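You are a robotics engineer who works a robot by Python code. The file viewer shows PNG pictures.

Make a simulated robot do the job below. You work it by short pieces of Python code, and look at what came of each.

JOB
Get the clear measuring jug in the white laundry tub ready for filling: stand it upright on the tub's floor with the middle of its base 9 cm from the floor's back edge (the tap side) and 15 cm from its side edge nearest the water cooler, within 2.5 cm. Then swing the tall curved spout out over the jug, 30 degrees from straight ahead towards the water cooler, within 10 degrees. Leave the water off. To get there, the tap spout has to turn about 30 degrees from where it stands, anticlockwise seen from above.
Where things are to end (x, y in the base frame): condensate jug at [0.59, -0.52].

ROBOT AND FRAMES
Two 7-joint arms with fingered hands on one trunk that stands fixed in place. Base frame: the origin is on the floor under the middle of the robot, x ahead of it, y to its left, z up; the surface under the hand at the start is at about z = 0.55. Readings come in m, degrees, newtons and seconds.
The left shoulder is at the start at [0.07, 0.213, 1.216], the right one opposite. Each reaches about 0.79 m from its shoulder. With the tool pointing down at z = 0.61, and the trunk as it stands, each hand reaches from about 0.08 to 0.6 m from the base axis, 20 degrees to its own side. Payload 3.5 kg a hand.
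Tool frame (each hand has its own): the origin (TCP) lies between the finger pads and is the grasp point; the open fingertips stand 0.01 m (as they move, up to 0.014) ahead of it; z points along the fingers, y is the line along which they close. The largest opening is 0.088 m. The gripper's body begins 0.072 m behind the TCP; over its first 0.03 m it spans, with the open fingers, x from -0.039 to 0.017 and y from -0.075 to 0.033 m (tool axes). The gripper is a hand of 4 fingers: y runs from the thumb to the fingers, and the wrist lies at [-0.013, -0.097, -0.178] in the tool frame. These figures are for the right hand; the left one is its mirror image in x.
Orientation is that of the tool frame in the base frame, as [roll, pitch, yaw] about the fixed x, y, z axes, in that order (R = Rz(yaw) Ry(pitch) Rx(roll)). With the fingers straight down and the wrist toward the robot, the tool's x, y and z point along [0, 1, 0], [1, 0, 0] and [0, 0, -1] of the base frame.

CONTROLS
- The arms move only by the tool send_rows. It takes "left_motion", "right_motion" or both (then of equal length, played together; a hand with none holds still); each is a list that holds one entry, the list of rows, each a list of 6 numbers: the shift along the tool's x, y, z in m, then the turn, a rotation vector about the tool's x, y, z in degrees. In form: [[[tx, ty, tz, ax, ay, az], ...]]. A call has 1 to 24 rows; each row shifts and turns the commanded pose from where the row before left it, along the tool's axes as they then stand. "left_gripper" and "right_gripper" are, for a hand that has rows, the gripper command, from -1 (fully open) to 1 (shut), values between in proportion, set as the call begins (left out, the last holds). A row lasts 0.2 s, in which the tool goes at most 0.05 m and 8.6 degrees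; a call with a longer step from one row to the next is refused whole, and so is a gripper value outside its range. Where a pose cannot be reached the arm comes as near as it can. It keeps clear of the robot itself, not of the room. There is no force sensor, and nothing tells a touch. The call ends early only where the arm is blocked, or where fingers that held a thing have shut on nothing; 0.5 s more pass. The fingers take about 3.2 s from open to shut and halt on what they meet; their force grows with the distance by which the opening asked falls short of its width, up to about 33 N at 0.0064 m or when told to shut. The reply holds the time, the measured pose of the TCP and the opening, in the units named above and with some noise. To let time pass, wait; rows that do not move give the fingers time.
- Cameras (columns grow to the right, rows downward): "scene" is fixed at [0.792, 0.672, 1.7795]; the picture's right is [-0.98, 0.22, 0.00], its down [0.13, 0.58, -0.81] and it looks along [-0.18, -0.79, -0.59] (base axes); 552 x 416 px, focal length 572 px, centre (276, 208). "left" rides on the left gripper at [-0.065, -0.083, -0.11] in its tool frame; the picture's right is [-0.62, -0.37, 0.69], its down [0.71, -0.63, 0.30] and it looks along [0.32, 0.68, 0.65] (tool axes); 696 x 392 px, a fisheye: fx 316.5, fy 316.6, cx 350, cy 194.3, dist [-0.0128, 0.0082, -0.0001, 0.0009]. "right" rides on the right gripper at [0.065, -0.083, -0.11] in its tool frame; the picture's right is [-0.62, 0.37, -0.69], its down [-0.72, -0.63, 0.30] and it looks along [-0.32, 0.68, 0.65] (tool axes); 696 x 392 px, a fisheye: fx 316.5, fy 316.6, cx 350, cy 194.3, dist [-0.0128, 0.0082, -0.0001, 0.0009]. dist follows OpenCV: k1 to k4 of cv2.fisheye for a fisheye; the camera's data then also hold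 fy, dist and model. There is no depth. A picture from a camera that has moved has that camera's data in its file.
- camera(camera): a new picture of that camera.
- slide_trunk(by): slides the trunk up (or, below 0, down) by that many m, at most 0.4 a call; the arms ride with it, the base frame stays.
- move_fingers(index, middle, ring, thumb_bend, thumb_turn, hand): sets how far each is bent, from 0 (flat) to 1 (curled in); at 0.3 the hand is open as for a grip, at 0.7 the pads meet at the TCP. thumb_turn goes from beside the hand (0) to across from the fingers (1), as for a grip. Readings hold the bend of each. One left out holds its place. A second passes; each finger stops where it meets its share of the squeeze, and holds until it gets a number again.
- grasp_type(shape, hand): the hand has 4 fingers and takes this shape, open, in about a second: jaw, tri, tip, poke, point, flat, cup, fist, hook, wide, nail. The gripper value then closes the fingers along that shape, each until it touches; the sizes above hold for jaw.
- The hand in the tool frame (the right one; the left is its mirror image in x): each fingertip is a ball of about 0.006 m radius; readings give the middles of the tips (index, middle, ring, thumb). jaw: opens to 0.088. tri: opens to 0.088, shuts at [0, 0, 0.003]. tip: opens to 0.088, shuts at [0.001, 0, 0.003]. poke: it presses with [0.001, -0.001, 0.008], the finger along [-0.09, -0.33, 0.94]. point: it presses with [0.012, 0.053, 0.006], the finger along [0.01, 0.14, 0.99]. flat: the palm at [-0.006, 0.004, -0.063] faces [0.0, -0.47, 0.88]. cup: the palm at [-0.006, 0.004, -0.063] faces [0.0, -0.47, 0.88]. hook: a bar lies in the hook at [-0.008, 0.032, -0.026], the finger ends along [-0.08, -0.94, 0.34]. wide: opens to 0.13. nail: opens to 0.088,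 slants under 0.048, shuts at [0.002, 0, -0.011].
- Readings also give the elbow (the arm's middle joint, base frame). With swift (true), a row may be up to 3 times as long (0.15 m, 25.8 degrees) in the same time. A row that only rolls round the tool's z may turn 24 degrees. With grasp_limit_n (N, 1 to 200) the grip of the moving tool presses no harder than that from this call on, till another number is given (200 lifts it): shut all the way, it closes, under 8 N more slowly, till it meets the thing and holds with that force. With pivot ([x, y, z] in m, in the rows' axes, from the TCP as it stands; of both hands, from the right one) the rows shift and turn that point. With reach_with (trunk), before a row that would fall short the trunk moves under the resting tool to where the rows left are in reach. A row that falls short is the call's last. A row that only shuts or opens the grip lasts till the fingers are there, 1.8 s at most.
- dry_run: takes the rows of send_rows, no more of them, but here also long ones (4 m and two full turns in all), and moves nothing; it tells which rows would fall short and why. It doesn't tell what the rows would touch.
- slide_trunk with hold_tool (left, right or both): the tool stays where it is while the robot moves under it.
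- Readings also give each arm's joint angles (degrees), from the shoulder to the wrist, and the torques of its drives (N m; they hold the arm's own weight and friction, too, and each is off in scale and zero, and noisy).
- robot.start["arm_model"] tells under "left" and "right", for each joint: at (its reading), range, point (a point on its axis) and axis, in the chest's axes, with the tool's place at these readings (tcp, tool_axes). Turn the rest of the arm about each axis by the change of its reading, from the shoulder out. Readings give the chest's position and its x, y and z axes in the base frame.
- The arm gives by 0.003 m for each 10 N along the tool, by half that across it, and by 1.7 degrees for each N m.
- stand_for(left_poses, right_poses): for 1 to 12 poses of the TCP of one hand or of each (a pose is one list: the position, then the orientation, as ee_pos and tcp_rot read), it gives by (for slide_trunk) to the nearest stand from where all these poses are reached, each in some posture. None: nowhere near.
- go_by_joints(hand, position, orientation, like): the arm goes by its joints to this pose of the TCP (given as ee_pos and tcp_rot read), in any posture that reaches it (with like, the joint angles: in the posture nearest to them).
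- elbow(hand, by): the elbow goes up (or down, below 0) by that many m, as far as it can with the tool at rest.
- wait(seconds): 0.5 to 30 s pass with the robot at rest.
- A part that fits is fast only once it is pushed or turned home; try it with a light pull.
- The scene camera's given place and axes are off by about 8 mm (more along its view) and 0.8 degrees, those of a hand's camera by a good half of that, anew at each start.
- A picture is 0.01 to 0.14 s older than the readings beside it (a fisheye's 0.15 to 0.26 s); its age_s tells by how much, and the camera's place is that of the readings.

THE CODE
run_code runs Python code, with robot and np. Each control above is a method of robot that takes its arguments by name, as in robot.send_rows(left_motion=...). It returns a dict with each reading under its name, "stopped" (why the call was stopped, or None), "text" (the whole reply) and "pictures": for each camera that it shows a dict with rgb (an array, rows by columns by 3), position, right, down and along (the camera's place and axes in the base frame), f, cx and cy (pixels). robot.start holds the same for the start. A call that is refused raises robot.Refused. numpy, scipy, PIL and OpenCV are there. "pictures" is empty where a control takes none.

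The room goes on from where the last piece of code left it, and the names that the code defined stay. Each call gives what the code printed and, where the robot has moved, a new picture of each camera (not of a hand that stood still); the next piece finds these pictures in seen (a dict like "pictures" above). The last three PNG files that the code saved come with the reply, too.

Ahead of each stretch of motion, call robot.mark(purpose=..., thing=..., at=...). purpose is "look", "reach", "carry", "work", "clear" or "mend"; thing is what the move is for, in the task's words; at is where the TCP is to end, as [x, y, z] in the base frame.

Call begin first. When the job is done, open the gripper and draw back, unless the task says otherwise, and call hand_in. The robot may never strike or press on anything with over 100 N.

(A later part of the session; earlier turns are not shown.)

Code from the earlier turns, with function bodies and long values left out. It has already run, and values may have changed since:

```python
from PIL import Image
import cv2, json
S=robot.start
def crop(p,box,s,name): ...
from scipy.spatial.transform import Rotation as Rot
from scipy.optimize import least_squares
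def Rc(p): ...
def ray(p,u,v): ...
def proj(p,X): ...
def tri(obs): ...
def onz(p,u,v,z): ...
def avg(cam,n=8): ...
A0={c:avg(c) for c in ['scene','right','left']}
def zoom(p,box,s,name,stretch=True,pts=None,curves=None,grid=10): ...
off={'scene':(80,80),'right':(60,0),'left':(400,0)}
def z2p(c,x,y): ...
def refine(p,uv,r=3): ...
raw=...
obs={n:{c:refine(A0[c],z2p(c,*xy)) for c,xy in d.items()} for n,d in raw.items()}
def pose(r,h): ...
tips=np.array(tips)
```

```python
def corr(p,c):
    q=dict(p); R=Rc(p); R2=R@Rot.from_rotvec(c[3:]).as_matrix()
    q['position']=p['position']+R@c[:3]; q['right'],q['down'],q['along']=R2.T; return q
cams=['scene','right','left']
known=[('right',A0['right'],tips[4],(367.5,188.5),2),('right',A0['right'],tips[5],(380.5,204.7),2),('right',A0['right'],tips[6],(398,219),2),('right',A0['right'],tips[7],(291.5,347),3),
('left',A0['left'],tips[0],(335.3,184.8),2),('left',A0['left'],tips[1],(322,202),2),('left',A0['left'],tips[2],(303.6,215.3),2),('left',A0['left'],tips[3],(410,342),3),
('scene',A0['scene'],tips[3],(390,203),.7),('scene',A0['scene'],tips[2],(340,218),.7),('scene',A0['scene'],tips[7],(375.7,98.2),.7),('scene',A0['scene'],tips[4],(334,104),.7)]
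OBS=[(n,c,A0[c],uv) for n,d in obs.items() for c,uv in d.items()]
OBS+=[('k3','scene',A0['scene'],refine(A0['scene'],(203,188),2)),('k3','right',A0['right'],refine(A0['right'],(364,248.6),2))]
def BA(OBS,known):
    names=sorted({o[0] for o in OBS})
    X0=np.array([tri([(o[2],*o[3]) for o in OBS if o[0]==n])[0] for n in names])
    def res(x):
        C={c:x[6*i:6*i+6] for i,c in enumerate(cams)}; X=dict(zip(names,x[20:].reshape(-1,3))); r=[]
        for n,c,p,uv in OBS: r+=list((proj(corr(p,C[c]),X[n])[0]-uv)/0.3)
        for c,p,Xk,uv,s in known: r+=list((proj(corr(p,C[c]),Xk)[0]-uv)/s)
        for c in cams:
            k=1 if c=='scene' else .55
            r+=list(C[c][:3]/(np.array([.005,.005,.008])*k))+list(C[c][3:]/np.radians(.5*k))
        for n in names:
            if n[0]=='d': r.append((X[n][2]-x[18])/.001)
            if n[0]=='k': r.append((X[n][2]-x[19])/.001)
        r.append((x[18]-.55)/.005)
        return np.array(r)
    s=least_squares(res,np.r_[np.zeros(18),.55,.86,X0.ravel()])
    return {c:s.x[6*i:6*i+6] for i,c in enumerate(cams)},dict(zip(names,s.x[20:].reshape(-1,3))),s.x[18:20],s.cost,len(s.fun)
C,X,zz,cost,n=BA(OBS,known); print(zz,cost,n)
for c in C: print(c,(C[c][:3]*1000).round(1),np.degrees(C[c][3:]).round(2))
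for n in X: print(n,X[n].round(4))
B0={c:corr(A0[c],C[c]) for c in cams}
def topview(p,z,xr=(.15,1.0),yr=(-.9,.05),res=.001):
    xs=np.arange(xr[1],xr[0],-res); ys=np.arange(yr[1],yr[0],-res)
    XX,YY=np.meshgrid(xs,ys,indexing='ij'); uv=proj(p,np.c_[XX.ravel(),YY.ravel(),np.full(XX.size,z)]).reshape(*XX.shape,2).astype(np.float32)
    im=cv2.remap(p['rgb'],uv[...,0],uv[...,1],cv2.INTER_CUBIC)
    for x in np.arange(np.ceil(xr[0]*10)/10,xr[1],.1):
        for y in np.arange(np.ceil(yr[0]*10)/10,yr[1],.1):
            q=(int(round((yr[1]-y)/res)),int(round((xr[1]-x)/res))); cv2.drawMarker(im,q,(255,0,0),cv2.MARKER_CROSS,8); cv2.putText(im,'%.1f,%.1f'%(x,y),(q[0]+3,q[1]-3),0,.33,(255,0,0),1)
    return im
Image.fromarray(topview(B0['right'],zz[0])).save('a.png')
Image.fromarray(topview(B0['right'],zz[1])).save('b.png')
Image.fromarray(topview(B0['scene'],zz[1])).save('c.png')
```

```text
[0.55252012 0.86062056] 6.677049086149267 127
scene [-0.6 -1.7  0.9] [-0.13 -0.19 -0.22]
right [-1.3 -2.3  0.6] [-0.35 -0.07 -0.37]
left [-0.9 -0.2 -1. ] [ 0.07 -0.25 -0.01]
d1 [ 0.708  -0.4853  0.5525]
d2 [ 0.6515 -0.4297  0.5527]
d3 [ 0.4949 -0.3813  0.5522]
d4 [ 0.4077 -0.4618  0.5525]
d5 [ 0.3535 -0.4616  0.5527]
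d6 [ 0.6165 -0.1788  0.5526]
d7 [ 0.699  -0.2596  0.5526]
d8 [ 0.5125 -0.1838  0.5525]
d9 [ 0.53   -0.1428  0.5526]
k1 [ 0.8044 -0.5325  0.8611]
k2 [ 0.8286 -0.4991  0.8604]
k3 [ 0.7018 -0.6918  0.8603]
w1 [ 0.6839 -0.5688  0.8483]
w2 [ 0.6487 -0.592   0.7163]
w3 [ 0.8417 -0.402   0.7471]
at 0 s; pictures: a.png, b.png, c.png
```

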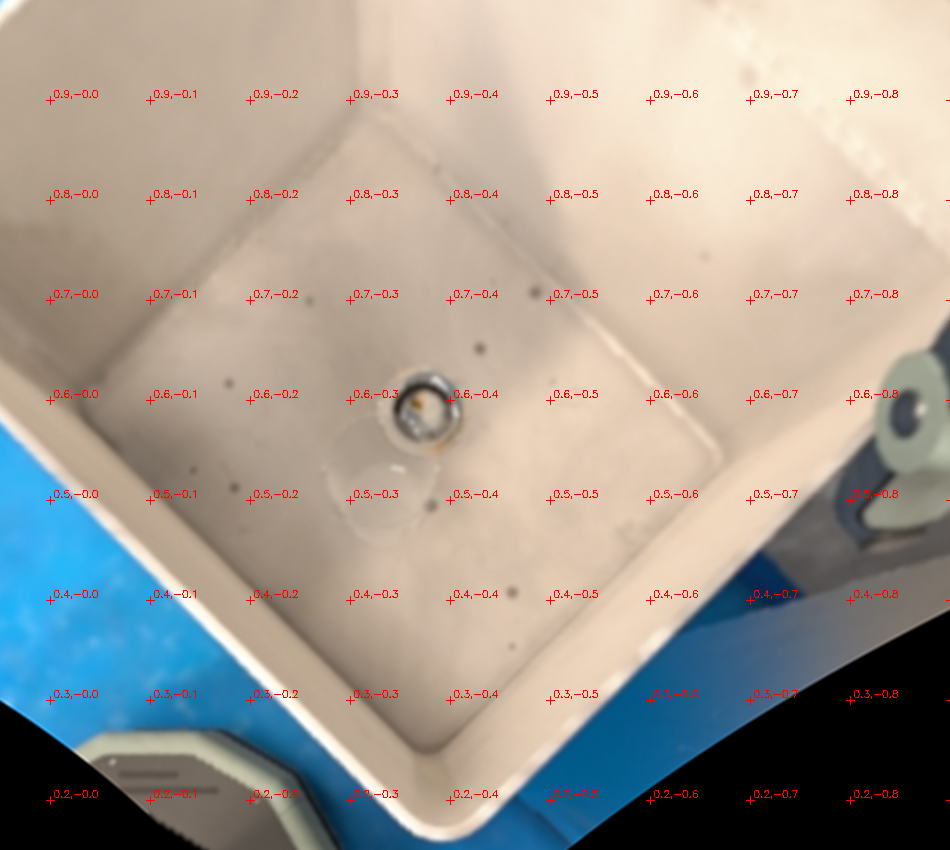

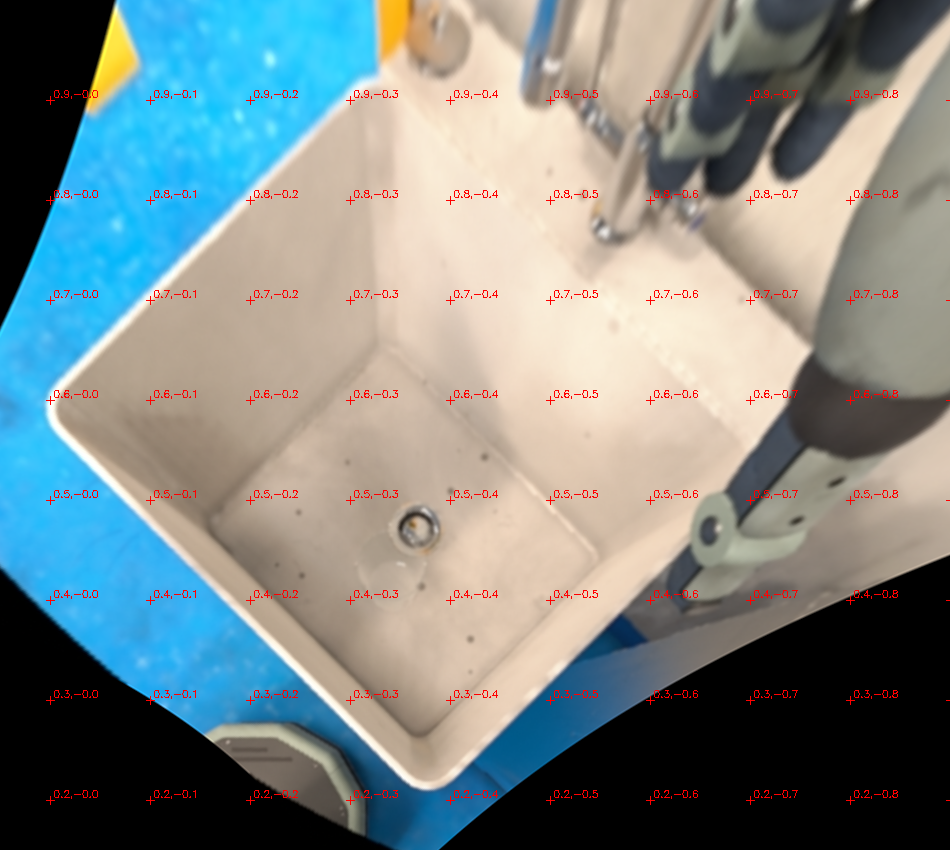

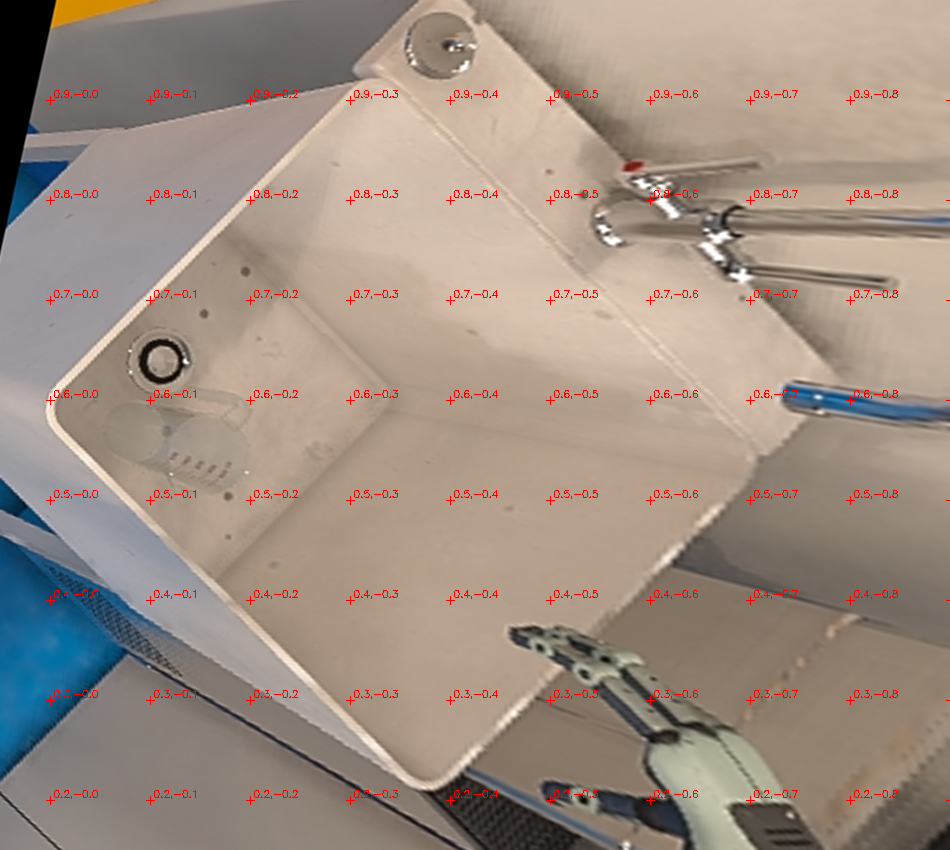

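```python
ZF=zz[0]
def zp(box,s,pts): return (np.array(pts,float)+.5)/s-.5+box[:2]
def circ(c,r,n=360):
    t=np.linspace(0,2*np.pi,n,endpoint=False); return np.c_[c[0]+r*np.cos(t),c[1]+r*np.sin(t),np.full(n,c[2])]
def fitc(data,x0,fixz=None):
    def res(x):
        r=[]
        for p,uv in data:
            for u,v in uv:
                q=onz(p,u,v,x[2]); r.append(np.hypot(*(q[:2]-x[:2]))-x[3])
        if fixz is not None: r.append((x[2]-fixz)*10)
        return np.array(r)*1000
    s=least_squares(res,x0); return s.x.round(4),s.fun.round(1)
rimS=zp((245,285),11,[(640,183),(560,196),(500,232),(452,330),(475,412),(540,460),(650,482),(688,183),(765,214),(835,285)])
rimR=zp((120,180),11,[(420,203),(330,222),(262,262),(200,370),(190,520),(240,620),(330,680),(420,703),(530,675),(603,615),(540,235)])
rimL=zp((575,140),10,[(510,262),(600,283),(680,370),(720,480),(720,578),(280,500),(308,655),(370,730)])
print('rim',fitc([(B0['scene'],rimS),(B0['right'],rimR),(B0['left'],rimL)],[.5,-.33,.66,.047]))
baseS=zp((245,285),11,[(640,772),(520,735),(465,640),(800,650),(750,735)])
baseL=zp((575,140),10,[(470,857),(380,830),(325,760),(560,830),(620,770)])
baseR=zp((120,180),11,[(168,560),(195,665),(270,725)])
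print('base',fitc([(B0['scene'],baseS),(B0['right'],baseR),(B0['left'],baseL)],[.5,-.33,ZF,.04],ZF))
inS=zp((245,285),11,[(640,516),(540,535),(490,590),(740,545),(785,610)])
inL=zp((575,140),10,[(470,488),(380,530),(325,640),(560,510),(630,610)])
inR=zp((120,180),11,[(340,385),(240,405),(430,420),(500,520)])
print('inner base',fitc([(B0['scene'],inS),(B0['right'],inR),(B0['left'],inL)],[.5,-.33,ZF,.04]))
print('handle top',tri([(B0['scene'],*zp((245,285),11,[(360,240)])[0]),(B0['left'],*zp((575,140),10,[(455,150)])[0])]))
print('handle root',tri([(B0['scene'],*zp((245,285),11,[(478,275)])[0]),(B0['left'],*zp((575,140),10,[(478,275)])[0])]))
print('lip',tri([(B0['scene'],*zp((245,285),11,[(866,420)])[0]),(B0['left'],*zp((575,140),10,[(525,818)])[0])]))
print('spout ring',tri([(B0['scene'],234.1,168),(B0['right'],352.5,127.5)]))
print('spout end',tri([(B0['scene'],234.2,173),(B0['right'],344.5,132)]))
print('tap collar',tri([(B0['scene'],176.3,191.8),(B0['right'],367,175)]))
print('tap base',onz(B0['scene'],179.5,215.8,zz[1]),onz(B0['right'],344.5,185.5,zz[1]))
print('lever hot',tri([(B0['scene'],153.8,189.5),(B0['right'],380,133)]))
```

```text
rim (array([ 0.4937, -0.334 ,  0.6658,  0.0486]), array([ 0.1,  0. , -1. , -1.4,  0.9,  0.5, -1. ,  1.4, -0.2, -1. ,  0.2,
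       -1. , -0.8, -1.5,  1.2,  2.1,  0.5,  0.3, -0.6, -0.4,  2.3,  1. ,
        1.8, -0.9, -1.7, -1. , -2. ,  0.7,  1.8]))
base (array([ 0.4946, -0.3346,  0.5525,  0.041 ]), array([-1.3, -0.8,  0.6,  0.9, -1.2, -0.9,  0.3, -1.4,  0.6,  1.5,  0.9,
        0.1,  0.7,  0.2]))
inner base (array([ 0.494 , -0.3344,  0.5564,  0.0396]), array([-0.9, -0.1, -1.1,  0.6, -0.9,  0.3,  1.5,  0.3,  0.7,  0.8, -0.6,
       -1.8,  1.2, -0.2]))
handle top (array([ 0.55105412, -0.39059027,  0.65126019]), [array([0.3, 0.2]), array([-0.1, -0.4])])
handle root (array([ 0.52804634, -0.36944124,  0.65699596]), [array([-0.3, -0.2]), array([0.1, 0.5])])
lip (array([ 0.45134789, -0.29349099,  0.66771056]), [array([0.2, 0.1]), array([-0.1, -0.3])])
spout ring (array([ 0.64478272, -0.43274686,  1.08022245]), [array([-0.1, -0.1]), array([-0.2,  0. ])])
spout end (array([ 0.64458874, -0.43269705,  1.06556094]), [array([0.2, 0.3]), array([ 0.6, -0. ])])
tap collar (array([ 0.77812221, -0.56581669,  0.94061351]), [array([0.6, 1. ]), array([ 1.4, -0.1])])
tap base [ 0.77868679 -0.57382285  0.86062056] [ 0.78559372 -0.56819985  0.86062056]
lever hot (array([ 0.83248447, -0.5142627 ,  0.99259949]), [array([0.2, 0.3]), array([ 0.4, -0. ])])
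at 0 s; pictures: none, as the robot has not moved
```

```python
def onplane_tool(p,h,r,uv,xt):
    p_,R_=pose(r,h); o=R_.T@(p['position']-p_); d=R_.T@ray(p,*uv); return (o+d*(xt-o[0])/d[0]).round(4)
for n,uv,xt in [('ring MCP',(358,184),.034),('ring PIP',(346,203),.031),('ring DIP',(342,213.5),.029),('tip',(340,218),.023),('th base',(381.5,176),0),('th MCP',(384,184),0),('th IP',(389,197.5),.007),('th tip',(390,203),0)]:
    print(n,onplane_tool(B0['scene'],'left',S,uv,xt))
for n,uv,xt in [('idx MCP',(347.5,73.5),.017),('idx PIP',(341.3,91),.013),('idx DIP',(337.3,99.7),.011),('tip',(334,104),.005),('th base',(369,65),0),('th MCP',(372.5,82),0),('th IP',(376,92.7),.007)]:
    print(n,onplane_tool(B0['scene'],'right',S,uv,xt))
for n,uv,xt in [('idx PIP',(397,170),.013),('idx DIP',(373,177),.011),('th base',(480,260),0),('th MCP',(375,314),0),('th IP',(309,329),.007)]:
    print(n,onplane_tool(B0['right'],'right',S,uv,xt))
zoom(A0['scene'],(315,0,552,240),4,'a.png',stretch=False,grid=20)
```

```text
ring MCP [ 0.034   0.0289 -0.0737]
ring PIP [ 0.031   0.0456 -0.0361]
ring DIP [ 0.029   0.0503 -0.0136]
tip [0.023  0.051  0.0003]
th base [-0.     -0.0264 -0.0598]
th MCP [ 0.     -0.033  -0.0424]
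th IP [ 0.007  -0.0425 -0.0172]
th tip [ 0.     -0.0494  0.0006]
idx MCP [ 0.017   0.0272 -0.0711]
idx PIP [ 0.013   0.0367 -0.0306]
idx DIP [ 0.011   0.0437 -0.01  ]
tip [0.005  0.0486 0.0025]
th base [ 0.     -0.026  -0.0783]
th MCP [ 0.     -0.0381 -0.0384]
th IP [ 0.007  -0.046  -0.0155]
idx PIP [ 0.013   0.0372 -0.03  ]
idx DIP [ 0.011   0.0457 -0.0089]
th base [ 0.     -0.0188 -0.0732]
th MCP [ 0.     -0.0348 -0.0367]
th IP [ 0.007  -0.0454 -0.0147]
at 0 s; pictures: a.png
```

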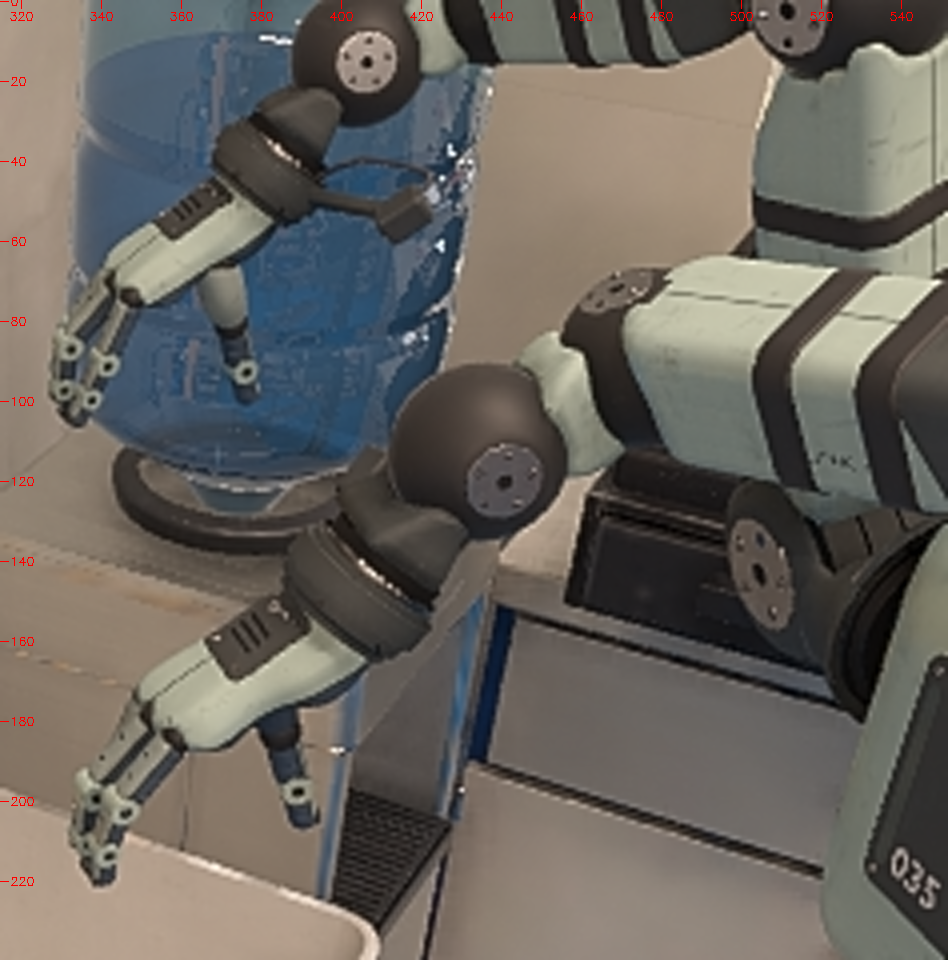

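```python
AM=S['arm_model']
def fk(h,q,chest,cax=np.eye(3)):
    m=AM[h]; R=np.eye(3); t=np.zeros(3); pts=[]
    for i in range(7):
        p=np.array(m['point'][i]); a=np.array(m['axis'][i]); a=a/np.linalg.norm(a)
        pts.append(R@p+t)
        Ri=Rot.from_rotvec(a*np.radians(q[i]-m['at'][i])).as_matrix()
        t=R@(p-Ri@p)+t; R=R@Ri
    tcp=R@np.array(m['tcp'])+t; Rt=R@np.array(m['tool_axes']).T
    return cax@tcp+chest,cax@Rt,np.array(pts)@cax.T+chest
def ik(h,p,R,chest,q0,w=.0003):
    rg=np.array(AM[h]['range']); q0=np.clip(q0,rg[:,0]+.01,rg[:,1]-.01)
    def res(q):
        a,b,_=fk(h,q,chest); return np.r_[(a-p)*10,Rot.from_matrix(b@R.T).as_rotvec()*2,(q-q0)*w]
    s=least_squares(res,q0,bounds=(rg[:,0],rg[:,1])); return s.x,np.linalg.norm(s.fun[:6])
def Rz(a): return Rot.from_euler('z',a,degrees=True).as_matrix()
Rdown=np.array([[0,1,0],[1,0,0],[0,0,-1.]]).T
def Rtool(head,tilt=0): # tilt>0: fingers point forward along heading
    return Rz(head)@Rot.from_euler('y',-tilt,degrees=True).as_matrix()@Rdown
def eul(R): return Rot.from_matrix(R).as_euler('xyz',degrees=True)
JUG=np.array([.494,-.334]); TGT=np.array([.588,-.517]); ZR=.666
def grasp_pose(c,head,z=ZR-.024):
    R=Rtool(head,3.5); f=Rz(head)@[1,0,0]; l=Rz(head)@[0,1,0]
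    return np.r_[c,z]-f*.0452+l*.004,R
G=grasp_pose(JUG,15); T=grasp_pose(TGT,-25)
print(G[0],eul(G[1]),T[0],eul(T[1]))
print(robot.stand_for(right_poses=[list(G[0])+list(eul(G[1])),list(T[0])+list(eul(T[1]))])['text'])
ch=np.array(S['chest position'])
p0,R0=pose(S,'right')
from scipy.spatial.transform import Slerp
def interp(a,b,n):
    sl=Slerp([0,1],Rot.from_matrix([a[1],b[1]])); return [(a[0]+(b[0]-a[0])*t,sl(t).as_matrix()) for t in np.linspace(0,1,n+1)[1:]]
rimpts=np.vstack([np.linspace([.21,-.375,.86],[.59,.0,.86],60),np.linspace([.21,-.385,.86],[.54,-.71,.86],60)])
def clear(pts):
    segs=np.vstack([np.linspace(pts[1],pts[3],20),np.linspace(pts[3],pts[4],20),np.linspace(pts[4],pts[5],8)])
    return np.linalg.norm(segs[:,None]-rimpts[None],axis=2).min()
for dz in [-.08,-.11,-.14]:
    c=ch+[0,0,dz]; q=np.array(S['right_joint angles'])
    for a,b in [((p0+[0,0,dz],R0),G),(G,T)]:
        for p,R in interp(a,b,15): q,e=ik('right',p,R,c,q)
        pts=fk('right',q,c)[2]; print(dz,q.round(0),round(e,4),'elbow',pts[3].round(3),'j5',pts[4].round(3),'clear',clear(pts).round(3))
# cooler
for z in [.9,.95,1.0]:
    print(z,onz(B0['scene'],303,132,z).round(3),onz(B0['scene'],402,165,z).round(3),onz(B0['scene'],374,124,z).round(3))
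```

```text
[ 0.44930488 -0.34183492  0.642     ] [176.5   0.  105. ] [ 0.54872536 -0.49427242  0.642     ] [176.5   0.   65. ]
by: -0.3
-0.08 [ 85.  22. -18.  86. -46.  32. -43.] 0.0 elbow [ 0.337 -0.333  1.087] j5 [ 0.338 -0.412  0.878] clear 0.072
-0.08 [79. 31. -0. 53. -8. 13. -2.] 0.0 elbow [ 0.313 -0.365  1.059] j5 [ 0.415 -0.446  0.878] clear 0.102
-0.11 [ 91.  22. -21.  92. -48.  32. -45.] 0.0 elbow [ 0.342 -0.331  1.086] j5 [ 0.337 -0.413  0.878] clear 0.071
-0.11 [87. 30. -6. 61. -9. 15. -1.] 0.0 elbow [ 0.322 -0.365  1.063] j5 [ 0.417 -0.447  0.879] clear 0.103
-0.14 [ 97.  21. -24.  98. -50.  31. -47.] 0.0 elbow [ 0.343 -0.329  1.084] j5 [ 0.336 -0.413  0.877] clear 0.07
-0.14 [ 93.  29. -11.  68. -10.  15.  -0.] 0.0 elbow [ 0.327 -0.361  1.064] j5 [ 0.418 -0.447  0.879] clear 0.103
0.9 [ 0.359 -0.88   0.9  ] [ 0.128 -0.627  0.9  ] [ 0.119 -0.883  0.9  ]
0.95 [ 0.383 -0.792  0.95 ] [ 0.166 -0.554  0.95 ] [ 0.158 -0.795  0.95 ]
1.0 [ 0.408 -0.704  1.   ] [ 0.204 -0.48   1.   ] [ 0.196 -0.706  1.   ]
at 0 s; pictures: scene
```

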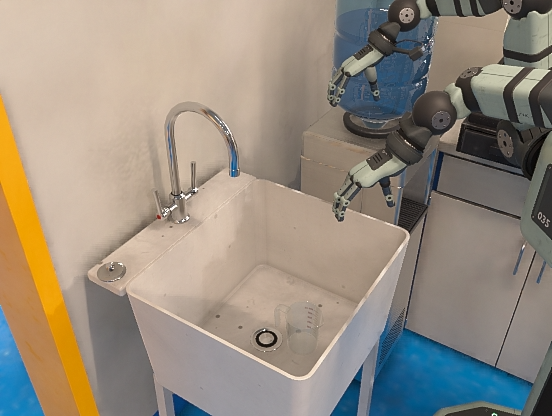

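```python
def pl(P_): return [float(x) for x in list(P_[0])+list(eul(P_[1]))]
for h in [0,5,15]:
    print('G',h,robot.stand_for(right_poses=[pl(grasp_pose(JUG,h))])['text'])
for h in [-10,-25,-35,-45]:
    print('T',h,robot.stand_for(right_poses=[pl(grasp_pose(TGT,h))])['text'])
def rows_from(start,poses):
    rows=[];p,R=start
    for p2,R2 in poses:
        rows.append([float(x) for x in np.r_[R.T@(p2-p),np.degrees(Rot.from_matrix(R.T@R2).as_rotvec())]]); p,R=p2,R2
    return rows
G=grasp_pose(JUG,4); T=grasp_pose(TGT,-30)
up=np.array([0,0,.14])
path=interp((p0,R0),(G[0]+up,G[1]),12)+interp((G[0]+up,G[1]),(T[0]+up,T[1]),8)
print(robot.dry_run(right_motion=[rows_from((p0,R0),path)])['text'])
```

```text
G 0 by: -0.1
G 5 by: -0.1
G 15 by: -0.1
T -10 by: -0.3
T -25 by: -0.3
T -35 by: -0.3
T -45 by: -0.3
every row is in reach
right fingertips at the last pose, as now bent (base frame): [[0.595, -0.511, 0.785], [0.589, -0.523, 0.784], [0.581, -0.535, 0.787], [0.507, -0.465, 0.78]]
at 0 s; pictures: scene
```

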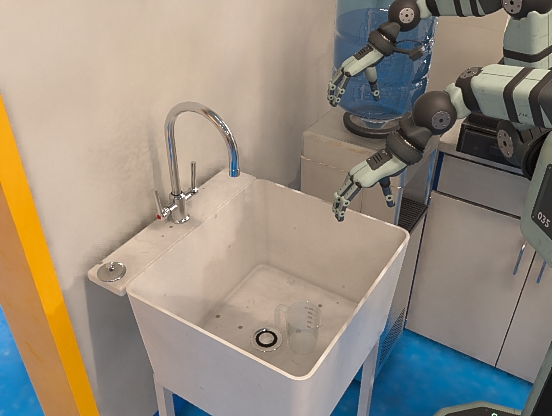

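```python
def tv(px,py): return np.array([1.0-py*.001,.05-px*.001])
# tub axes
im=topview(B0['right'],zz[1],xr=(.18,.62),yr=(-.6,-.0),res=.0005); im2=topview(B0['scene'],zz[1],xr=(.18,.62),yr=(-.6,-.0),res=.0005)
Image.fromarray(im).save('a.png'); Image.fromarray(im2).save('b.png')
pc=B0['right']['position']; al=B0['right']['along']
zoom(B0['scene'],(375,20,440,75),12,'c.png',stretch=False,pts=np.array([pc,pc-al*.01,pc-al*.02,pc-al*.03]))
```

```text
at 0 s; pictures: a.png, b.png, c.png
```

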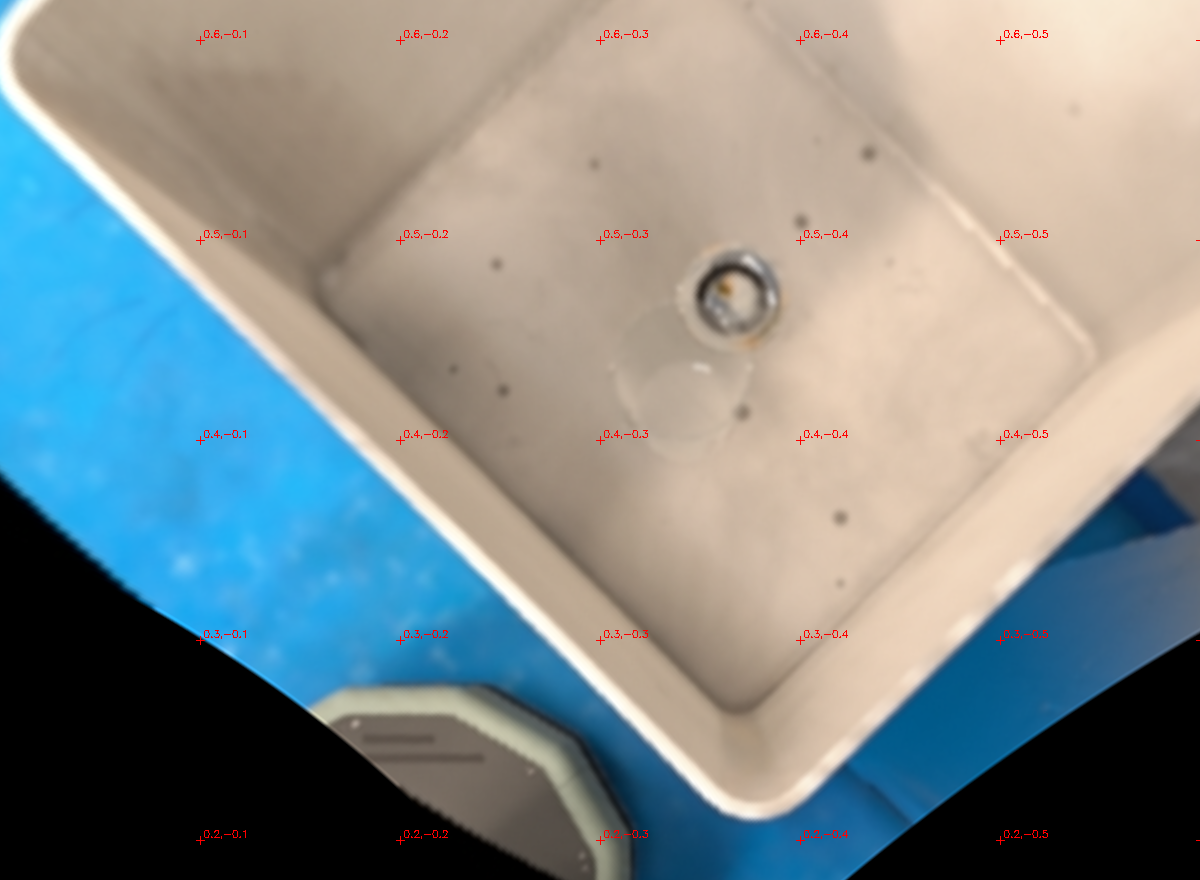

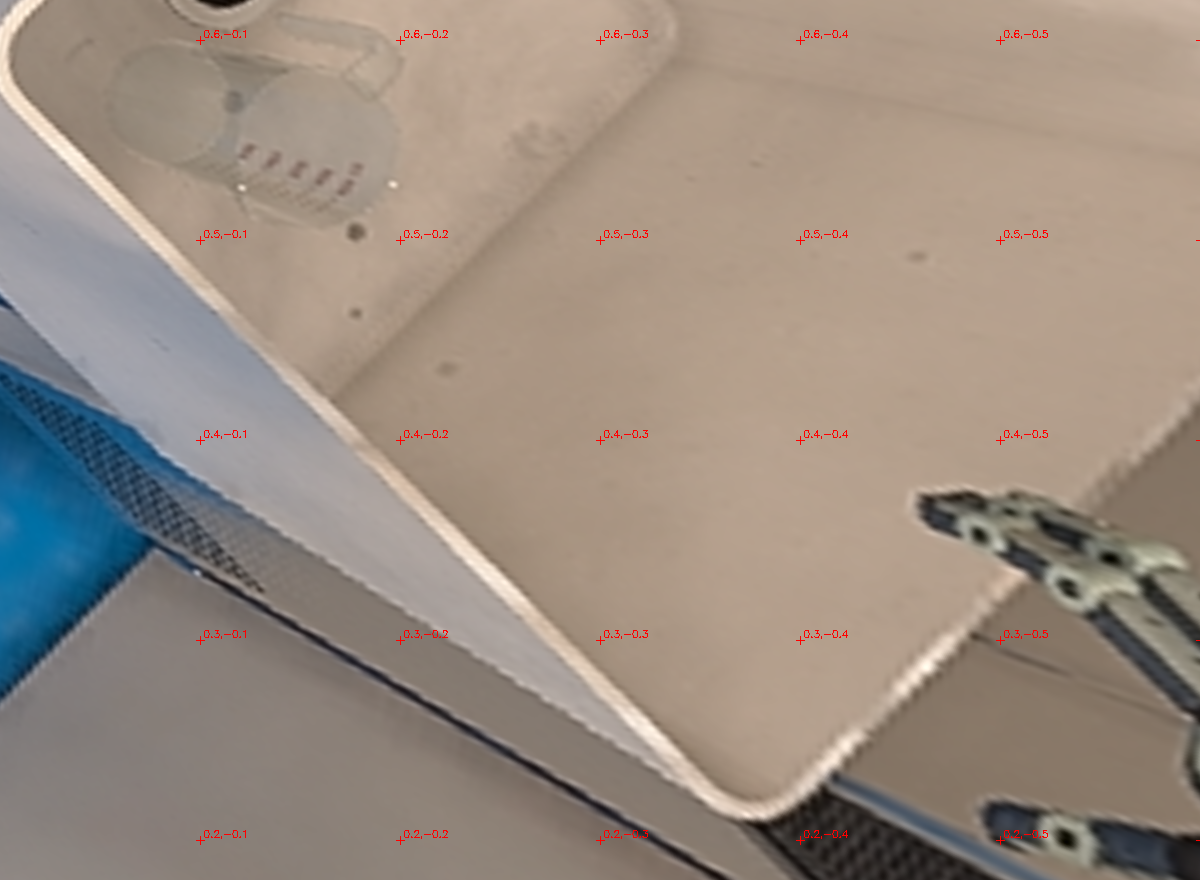

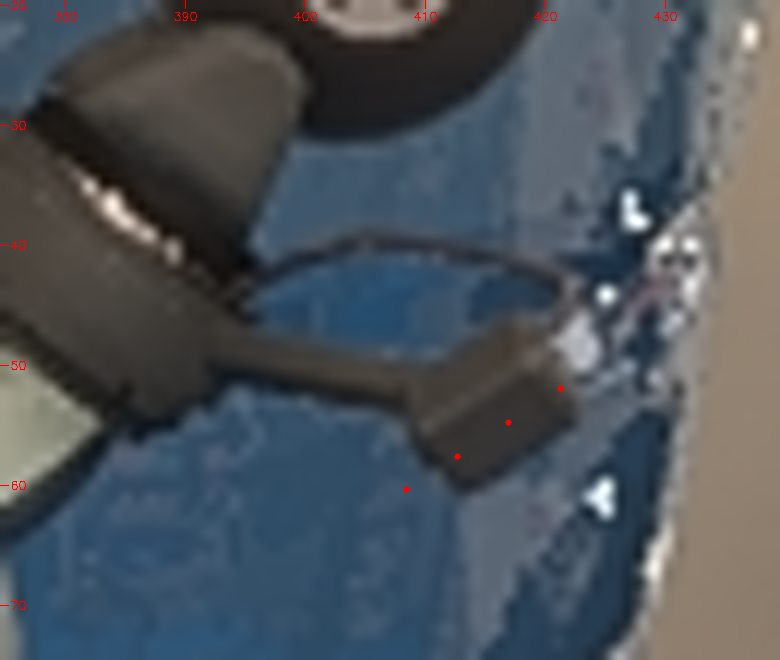

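```python
# tub wall point cloud; a = toward the tap, b = away from cooler
ea=np.array([1,-1,0])/2**.5; eb=np.array([1,1,0])/2**.5
W=[]
for z in np.arange(.555,.862,.005):
    k=(.86-z)/.3075*.03
    a0,a1,b0,b1=.581/2**.5+k,1.262/2**.5-k,-.17/2**.5+k,.60/2**.5-k
    for a in np.arange(a0,a1,.005): W+=[ea*a+eb*b0+[0,0,z],ea*a+eb*b1+[0,0,z]]
    for b in np.arange(b0,b1,.005): W+=[ea*a0+eb*b+[0,0,z],ea*a1+eb*b+[0,0,z]]
from scipy.spatial import cKDTree
WT=cKDTree(np.array(W))
def clr(q,c):
    p,R,pts=fk('right',q,c)
    d=lambda X:WT.query(np.atleast_2d(X))[0].min()
    return dict(cam=d(p+R@[.075,-.103,-.13])-.013,wrist=d(pts[5])-.04,fore=d(np.linspace(pts[3],pts[4],20))-.04,upper=d(np.linspace(pts[1],pts[3],20))-.055)
fm=lambda d:{k:round(float(v),3) for k,v in d.items()}
def grasp_pose(c,head,z=ZR-.024,tilt=1.5):
    R=Rtool(head,tilt); f=Rz(head)@[1,0,0]; l=Rz(head)@[0,1,0]
    return np.r_[c,z]-f*.0452+l*.004,R
c=ch+[0,0,-.14]
for h in [5,10,15,20,25,30,35,45]:
    q=np.array(S['right_joint angles'])
    for p,R in interp((p0+[0,0,-.14],R0),grasp_pose(JUG,h),15): q,e=ik('right',p,R,c,q)
    print(h,q.round(0),fk('right',q,c)[2][3].round(3),fm(clr(q,c)))
    for dq in [-25,25]:
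        q2,e=ik('right',p,R,c,q+[0,0,dq*1.5,0,0,0,0]); print('    ',q2.round(0),fk('right',q2,c)[2][3].round(3),fm(clr(q2,c)))
```

```text
5 [ 98.  13. -24. 103. -40.  38. -30.] [ 0.355 -0.293  1.092] {'cam': -0.005, 'wrist': 0.042, 'fore': 0.061, 'upper': 0.174}
     [ 94.   3. -35. 102. -47.  43. -20.] [ 0.365 -0.246  1.072] {'cam': -0.005, 'wrist': 0.042, 'fore': 0.065, 'upper': 0.157}
     [101.  24. -15. 103. -33.  34. -39.] [ 0.338 -0.339  1.103] {'cam': -0.005, 'wrist': 0.042, 'fore': 0.053, 'upper': 0.18}
10 [ 98.  16. -25. 100. -45.  34. -38.] [ 0.351 -0.308  1.09 ] {'cam': 0.001, 'wrist': 0.053, 'fore': 0.048, 'upper': 0.172}
     [ 93.   6. -35.  99. -52.  40. -28.] [ 0.363 -0.263  1.069] {'cam': 0.001, 'wrist': 0.053, 'fore': 0.057, 'upper': 0.155}
     [101.  26. -15. 101. -37.  30. -46.] [ 0.332 -0.351  1.101] {'cam': 0.001, 'wrist': 0.053, 'fore': 0.04, 'upper': 0.179}
15 [ 98.  19. -25.  98. -48.  30. -44.] [ 0.347 -0.32   1.088] {'cam': 0.009, 'wrist': 0.057, 'fore': 0.037, 'upper': 0.17}
     [ 93.   9. -35.  96. -56.  36. -35.] [ 0.36  -0.277  1.067] {'cam': 0.009, 'wrist': 0.057, 'fore': 0.045, 'upper': 0.154}
     [101.  29. -15.  99. -39.  25. -52.] [ 0.327 -0.361  1.098] {'cam': 0.009, 'wrist': 0.057, 'fore': 0.03, 'upper': 0.177}
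20 [ 97.  21. -25.  95. -50.  25. -49.] [ 0.343 -0.331  1.085] {'cam': 0.017, 'wrist': 0.052, 'fore': 0.028, 'upper': 0.168}
     [ 92.  12. -36.  93. -59.  32. -41.] [ 0.356 -0.291  1.065] {'cam': 0.017, 'wrist': 0.052, 'fore': 0.036, 'upper': 0.152}
     [101.  30. -15.  96. -41.  20. -57.] [ 0.322 -0.369  1.095] {'cam': 0.017, 'wrist': 0.052, 'fore': 0.022, 'upper': 0.175}
25 [ 97.  23. -25.  92. -52.  20. -53.] [ 0.339 -0.339  1.082] {'cam': 0.027, 'wrist': 0.048, 'fore': 0.02, 'upper': 0.165}
     [ 92.  14. -36.  90. -62.  27. -45.] [ 0.353 -0.302  1.062] {'cam': 0.027, 'wrist': 0.048, 'fore': 0.028, 'upper': 0.15}
     [100.  32. -15.  93. -43.  15. -61.] [ 0.318 -0.376  1.092] {'cam': 0.027, 'wrist': 0.048, 'fore': 0.016, 'upper': 0.173}
30 [ 96.  25. -25.  89. -54.  16. -57.] [ 0.335 -0.347  1.078] {'cam': 0.037, 'wrist': 0.045, 'fore': 0.015, 'upper': 0.163}
     [ 91.  16. -36.  86. -63.  23. -49.] [ 0.349 -0.312  1.059] {'cam': 0.037, 'wrist': 0.045, 'fore': 0.022, 'upper': 0.147}
     [ 99.  33. -15.  90. -44.  10. -64.] [ 0.315 -0.381  1.089] {'cam': 0.037, 'wrist': 0.045, 'fore': 0.011, 'upper': 0.17}
35 [ 95.  26. -25.  85. -56.  11. -59.] [ 0.332 -0.353  1.074] {'cam': 0.048, 'wrist': 0.043, 'fore': 0.01, 'upper': 0.16}
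     [ 90.  18. -35.  82. -65.  19. -52.] [ 0.346 -0.321  1.055] {'cam': 0.048, 'wrist': 0.043, 'fore': 0.017, 'upper': 0.144}
     [ 98.  34. -15.  87. -46.   5. -67.] [ 0.312 -0.385  1.085] {'cam': 0.048, 'wrist': 0.043, 'fore': 0.007, 'upper': 0.167}
45 [ 93.  28. -24.  76. -59.   1. -64.] [ 0.325 -0.364  1.063] {'cam': 0.06, 'wrist': 0.042, 'fore': 0.005, 'upper': 0.152}
     [ 88.  21. -35.  73. -68.  10. -56.] [ 0.338 -0.337  1.046] {'cam': 0.06, 'wrist': 0.042, 'fore': 0.011, 'upper': 0.137}
     [ 96.  35. -14.  79. -48.  -5. -71.] [ 0.308 -0.39   1.074] {'cam': 0.06, 'wrist': 0.042, 'fore': 0.002, 'upper': 0.16}
at 0 s; pictures: none, as the robot has not moved
```

```python
def ss(t): t=np.clip(t,0,1); return t*t*(3-2*t)
def show(r,h='right'):
    print(r['stopped'],r['time'],r[h+'_ee_pos'],r[h+'_tcp_rot'],'open',r[h+'_opening'],'q',r[h+'_joint angles'],'elbow',r[h+'_elbow'],'chest',r['chest position'])
    print('  bend',r[h+'_bend'],'tips',r[h+'_fingertips'],'tq',r[h+'_joint torques'])
    print('  ',fm(clr(np.array(r['right_joint angles']),np.array(r['chest position']))))
def simulate(r,path,dz=0,verbose=False):
    q=np.array(r['right_joint angles']); c=np.array(r['chest position'])+[0,0,dz]; m={}
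    for p,R in path:
        q,e=ik('right',p,R,c,q); d=clr(q,c)
        if verbose: print(p.round(3),q.round(0),round(e,3),fk('right',q,c)[2][[3,4,5]].round(2).tolist(),fm(d))
        for k in d: m[k]=min(m.get(k,9),d[k])
    return fm(m)
G=grasp_pose(JUG,22); H=(G[0]+[0,0,.065],G[1])
def approach(a,b,n=14):
    sl=Slerp([0,1],Rot.from_matrix([a[1],b[1]])); out=[]
    for t in np.linspace(0,1,n+1)[1:]:
        s=ss(t/.7); out.append((np.r_[a[0][:2]+(b[0][:2]-a[0][:2])*s,a[0][2]+(b[0][2]-a[0][2])*ss(t)],sl(s).as_matrix()))
    return out
m=simulate(S,approach((p0+[0,0,-.14],R0),H),-.14); print(m)
assert min(m.values())>.015
robot.mark(purpose='reach',thing='clear measuring jug',at=[float(x) for x in G[0]])
r=robot.slide_trunk(by=-.14); show(r)
cur=pose(r,'right'); rows=rows_from(cur,approach(cur,H))
d=robot.dry_run(right_motion=[rows])['text']; print(d)
if d.startswith('every row'):
    r=robot.send_rows(right_motion=[rows],right_gripper=0.0); show(r)
```

```text
{'cam': 0.027, 'wrist': 0.057, 'fore': 0.064, 'upper': 0.205}
None 2.3 [0.3705, -0.4226, 1.0868] [-179.9, -0.1, 90.0] open 0.0879 q [166.4, -4.8, -70.5, 114.7, -58.8, -29.2, -21.3] elbow [0.151, -0.215, 1.3628] chest [0.0027, -0.0016, 1.076]
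  bend [0.3, 0.3, 0.3, 0.3, 0.97] tips [[0.0043, 0.0483, 0.0018], [-0.0087, 0.0502, 0.0036], [-0.0231, 0.05, 0.0003], [0.0002, -0.0499, 0.0005]] tq [7.16, -2.77, -1.56, -4.68, -0.15, 0.73, -0.06]
   {'cam': 0.348, 'wrist': 0.368, 'fore': 0.4, 'upper': 0.247}
every row is in reach
right fingertips at the last pose, as now bent (base frame): [[0.493, -0.325, 0.707], [0.499, -0.337, 0.707], [0.505, -0.35, 0.71], [0.403, -0.366, 0.706]]
None 6.0 [0.4497, -0.3477, 0.7081] [178.5, 0.1, 111.9] open 0.0428 q [107.8, 15.6, -35.5, 104.8, -57.9, 22.3, -50.6] elbow [0.3389, -0.3058, 1.1381] chest [0.0035, -0.0016, 1.0759]
  bend [0.5, 0.49, 0.5, 0.51, 1.0] tips [[0.0052, 0.0292, 0.003], [-0.0091, 0.0277, 0.0041], [-0.0226, 0.0294, -0.0002], [-0.0004, -0.0278, 0.0026]] tq [15.48, -1.21, -2.37, -0.83, -0.52, 0.49, -0.05]
   {'cam': 0.025, 'wrist': 0.058, 'fore': 0.068, 'upper': 0.205}
at 6 s; pictures: scene, right, left
```

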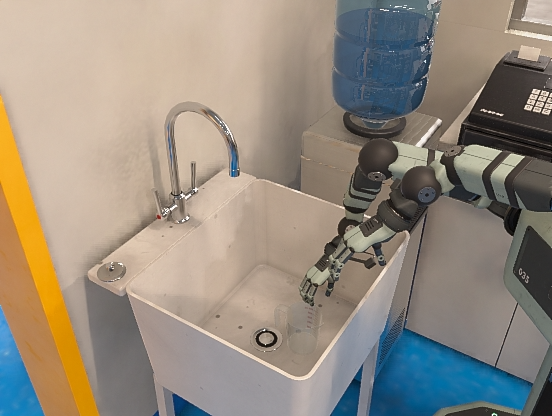

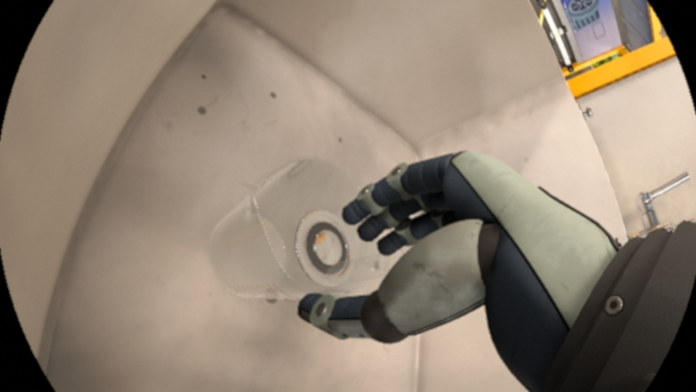

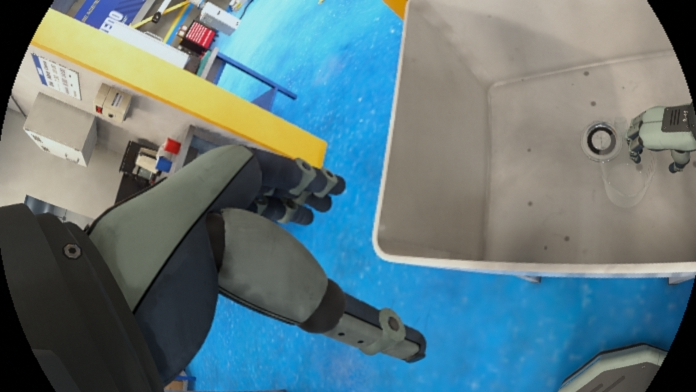

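```python
A1={c:avg(c,4) for c in cams}; B1={c:corr(A1[c],C[c]) for c in cams}
for c in ['right','left']:
    for n in (['d6','d7','d8','d9','d3'] if c=='right' else ['d1','d2','d6','d7','d8','d9']):
        u=proj(B1[c],X[n])[0]; v=refine(A1[c],u,6 if c=='right' else 4); print(c,n,u.round(1),(v-u).round(1))
        if n!='d3': OBS.append((n,c,A1[c],v))
C,X,zz,cost,n=BA(OBS,known); print(zz,cost,n)
B0={c:corr(A0[c],C[c]) for c in cams};B1={c:corr(A1[c],C[c]) for c in cams}
rim=fitc([(B0['scene'],rimS),(B0['right'],rimR),(B0['left'],rimL)],[.5,-.33,.66,.047])[0]; print(rim)
zoom(B1['right'],(190,130,430,330),5,'a.png',stretch=False,curves=[circ(rim,rim[3],90),circ([*rim[:2],zz[0]],.041,60)],pts=G[0])
print(simulate(r,interp(pose(r,'right'),G,5),verbose=True))
```

```text
right d6 [273.9  92.3] [-1.3  2.4]
right d7 [341.  137.6] [-1.3  2.1]
right d8 [202.7 106.9] [-1.3  3.1]
right d9 [204.4  73.5] [-1.2  2.8]
right d3 [272.6 293.2] [-1.2  7.3]
left d1 [586.1  73.8] [-0.2 -0.8]
left d2 [593.  104.1] [-0.1 -0.8]
left d6 [529.7 203.9] [ 0.  -0.6]
left d7 [528.9 150.2] [-0.2 -0.5]
left d8 [566.2 239.1] [ 0.1 -0.7]
left d9 [545.  248.2] [ 0.1 -0.6]
[0.54829072 0.85902928] 19.461877767737125 147
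[ 0.4945 -0.3362  0.6628  0.0488]
[ 0.45  -0.348  0.695] [105.  17. -34. 102. -57.  23. -50.] 0.0 [[0.35, -0.31, 1.13], [0.34, -0.43, 0.93], [0.36, -0.4, 0.87]] {'cam': 0.025, 'wrist': 0.055, 'fore': 0.055, 'upper': 0.196}
[ 0.45  -0.348  0.682] [102.  17. -33. 100. -57.  24. -49.] 0.0 [[0.35, -0.31, 1.11], [0.34, -0.43, 0.92], [0.36, -0.4, 0.86]] {'cam': 0.024, 'wrist': 0.054, 'fore': 0.046, 'upper': 0.188}
[ 0.45  -0.347  0.668] [100.  18. -31.  98. -56.  24. -49.] 0.0 [[0.35, -0.32, 1.1], [0.35, -0.43, 0.91], [0.36, -0.4, 0.84]] {'cam': 0.023, 'wrist': 0.053, 'fore': 0.038, 'upper': 0.18}
[ 0.45  -0.347  0.655] [ 98.  18. -30.  96. -55.  25. -48.] 0.0 [[0.35, -0.32, 1.09], [0.35, -0.43, 0.89], [0.36, -0.4, 0.83]] {'cam': 0.022, 'wrist': 0.051, 'fore': 0.032, 'upper': 0.171}
[ 0.451 -0.347  0.642] [ 95.  19. -29.  93. -55.  25. -48.] 0.0 [[0.35, -0.32, 1.08], [0.35, -0.43, 0.88], [0.36, -0.4, 0.82]] {'cam': 0.021, 'wrist': 0.05, 'fore': 0.027, 'upper': 0.162}
{'cam': 0.021, 'wrist': 0.05, 'fore': 0.027, 'upper': 0.162}
at 6 s; pictures: a.png
```

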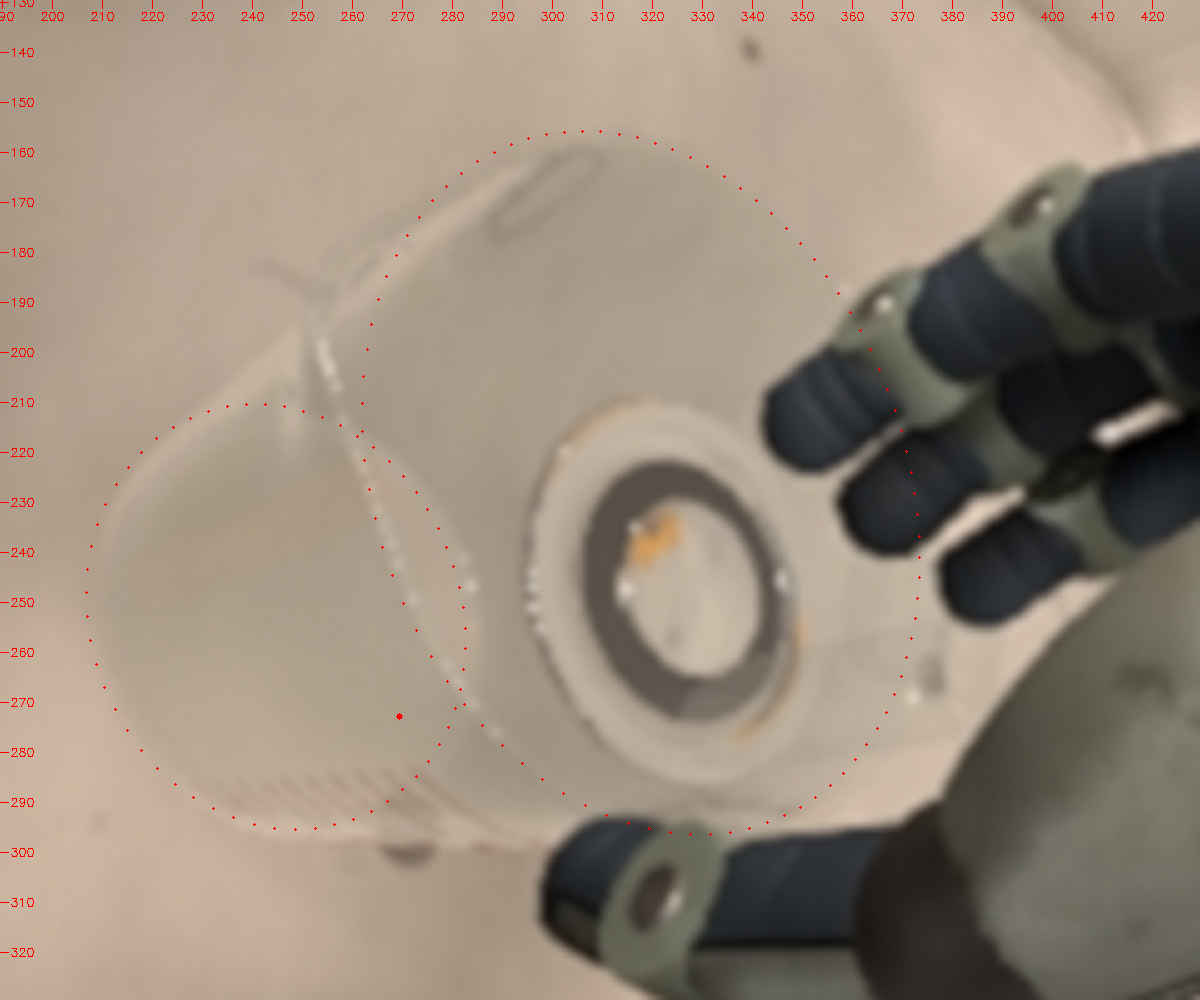

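```python
JUG=np.array([.4945,-.337]); ZR=.663; ZF=.549
G=grasp_pose(JUG,22,z=ZR-.025)
def smooth(a,b,n):
    sl=Slerp([0,1],Rot.from_matrix([a[1],b[1]])); return [(a[0]+(b[0]-a[0])*t,sl(t).as_matrix()) for t in ss(np.linspace(0,1,n+1)[1:])]
robot.mark(purpose='reach',thing='clear measuring jug',at=[float(x) for x in G[0]])
cur=pose(r,'right')
r=robot.send_rows(right_motion=[rows_from(cur,smooth(cur,G,6))],right_gripper=0.35); show(r)
if r['stopped'] is None and np.linalg.norm(pose(r,'right')[0]-G[0])<.004:
    r=robot.send_rows(right_motion=[[[0]*6]*2],right_gripper=1.0,grasp_limit_n=20); show(r)
```

```text
None 7.6 [0.4506, -0.3488, 0.6367] [178.5, 0.1, 111.9] open 0.0281 q [95.1, 19.0, -28.6, 93.1, -54.5, 25.8, -48.3] elbow [0.3466, -0.321, 1.0778] chest [0.0035, -0.0016, 1.0759]
  bend [0.58, 0.57, 0.57, 0.58, 1.0] tips [[0.005, 0.0199, 0.0025], [-0.009, 0.0197, 0.0036], [-0.0232, 0.021, -0.0001], [-0.0004, -0.0213, 0.0033]] tq [14.92, 0.87, -1.81, -1.2, -0.47, 0.41, -0.05]
   {'cam': 0.021, 'wrist': 0.048, 'fore': 0.025, 'upper': 0.162}
None 9.7 [0.4506, -0.3486, 0.6368] [178.5, 0.1, 111.9] open 0.0 q [95.1, 19.0, -28.6, 93.1, -54.5, 25.8, -48.4] elbow [0.3466, -0.321, 1.0778] chest [0.0035, -0.0016, 1.0759]
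  bend [0.7, 0.71, 0.7, 0.71, 1.0] tips [[0.0017, 0.005, 0.0024], [-0.0089, 0.0046, 0.0019], [-0.0228, 0.0082, -0.0012], [0.0004, -0.0048, 0.0019]] tq [15.15, 1.04, -1.95, -1.1, -0.49, 0.51, -0.04]
   {'cam': 0.021, 'wrist': 0.048, 'fore': 0.025, 'upper': 0.162}
at 10 s; pictures: scene, right
```

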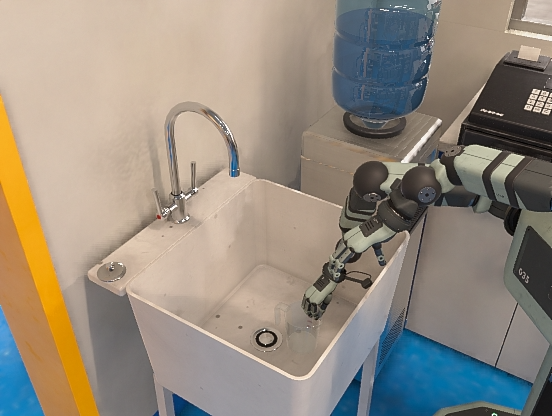

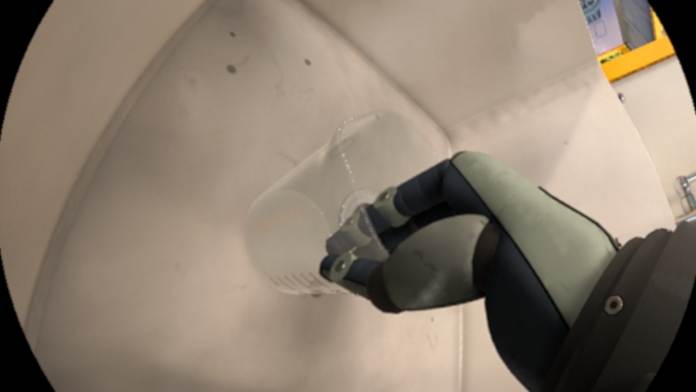

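```python
A2={c:avg(c,4) for c in cams}; B2={c:corr(A2[c],C[c]) for c in cams}; rG=r
Gp=pose(r,'right')
jug_w=[circ([*JUG,ZR],.0478,90),circ([*JUG,ZF],.041,60)]
jug_t=[(c_-Gp[0])@Gp[1] for c_ in jug_w]
zoom(B2['right'],(225,95,465,315),5,'a.png',stretch=False,curves=jug_w)
Image.fromarray(topview(B0['right'],ZF,xr=(.35,.8),yr=(-.75,-.3),res=.0005)).save('b.png')
Image.fromarray(topview(B0['scene'],ZF,xr=(.35,.8),yr=(-.75,-.3),res=.0005)).save('c.png')
```

```text
at 10 s; pictures: a.png, b.png, c.png
```

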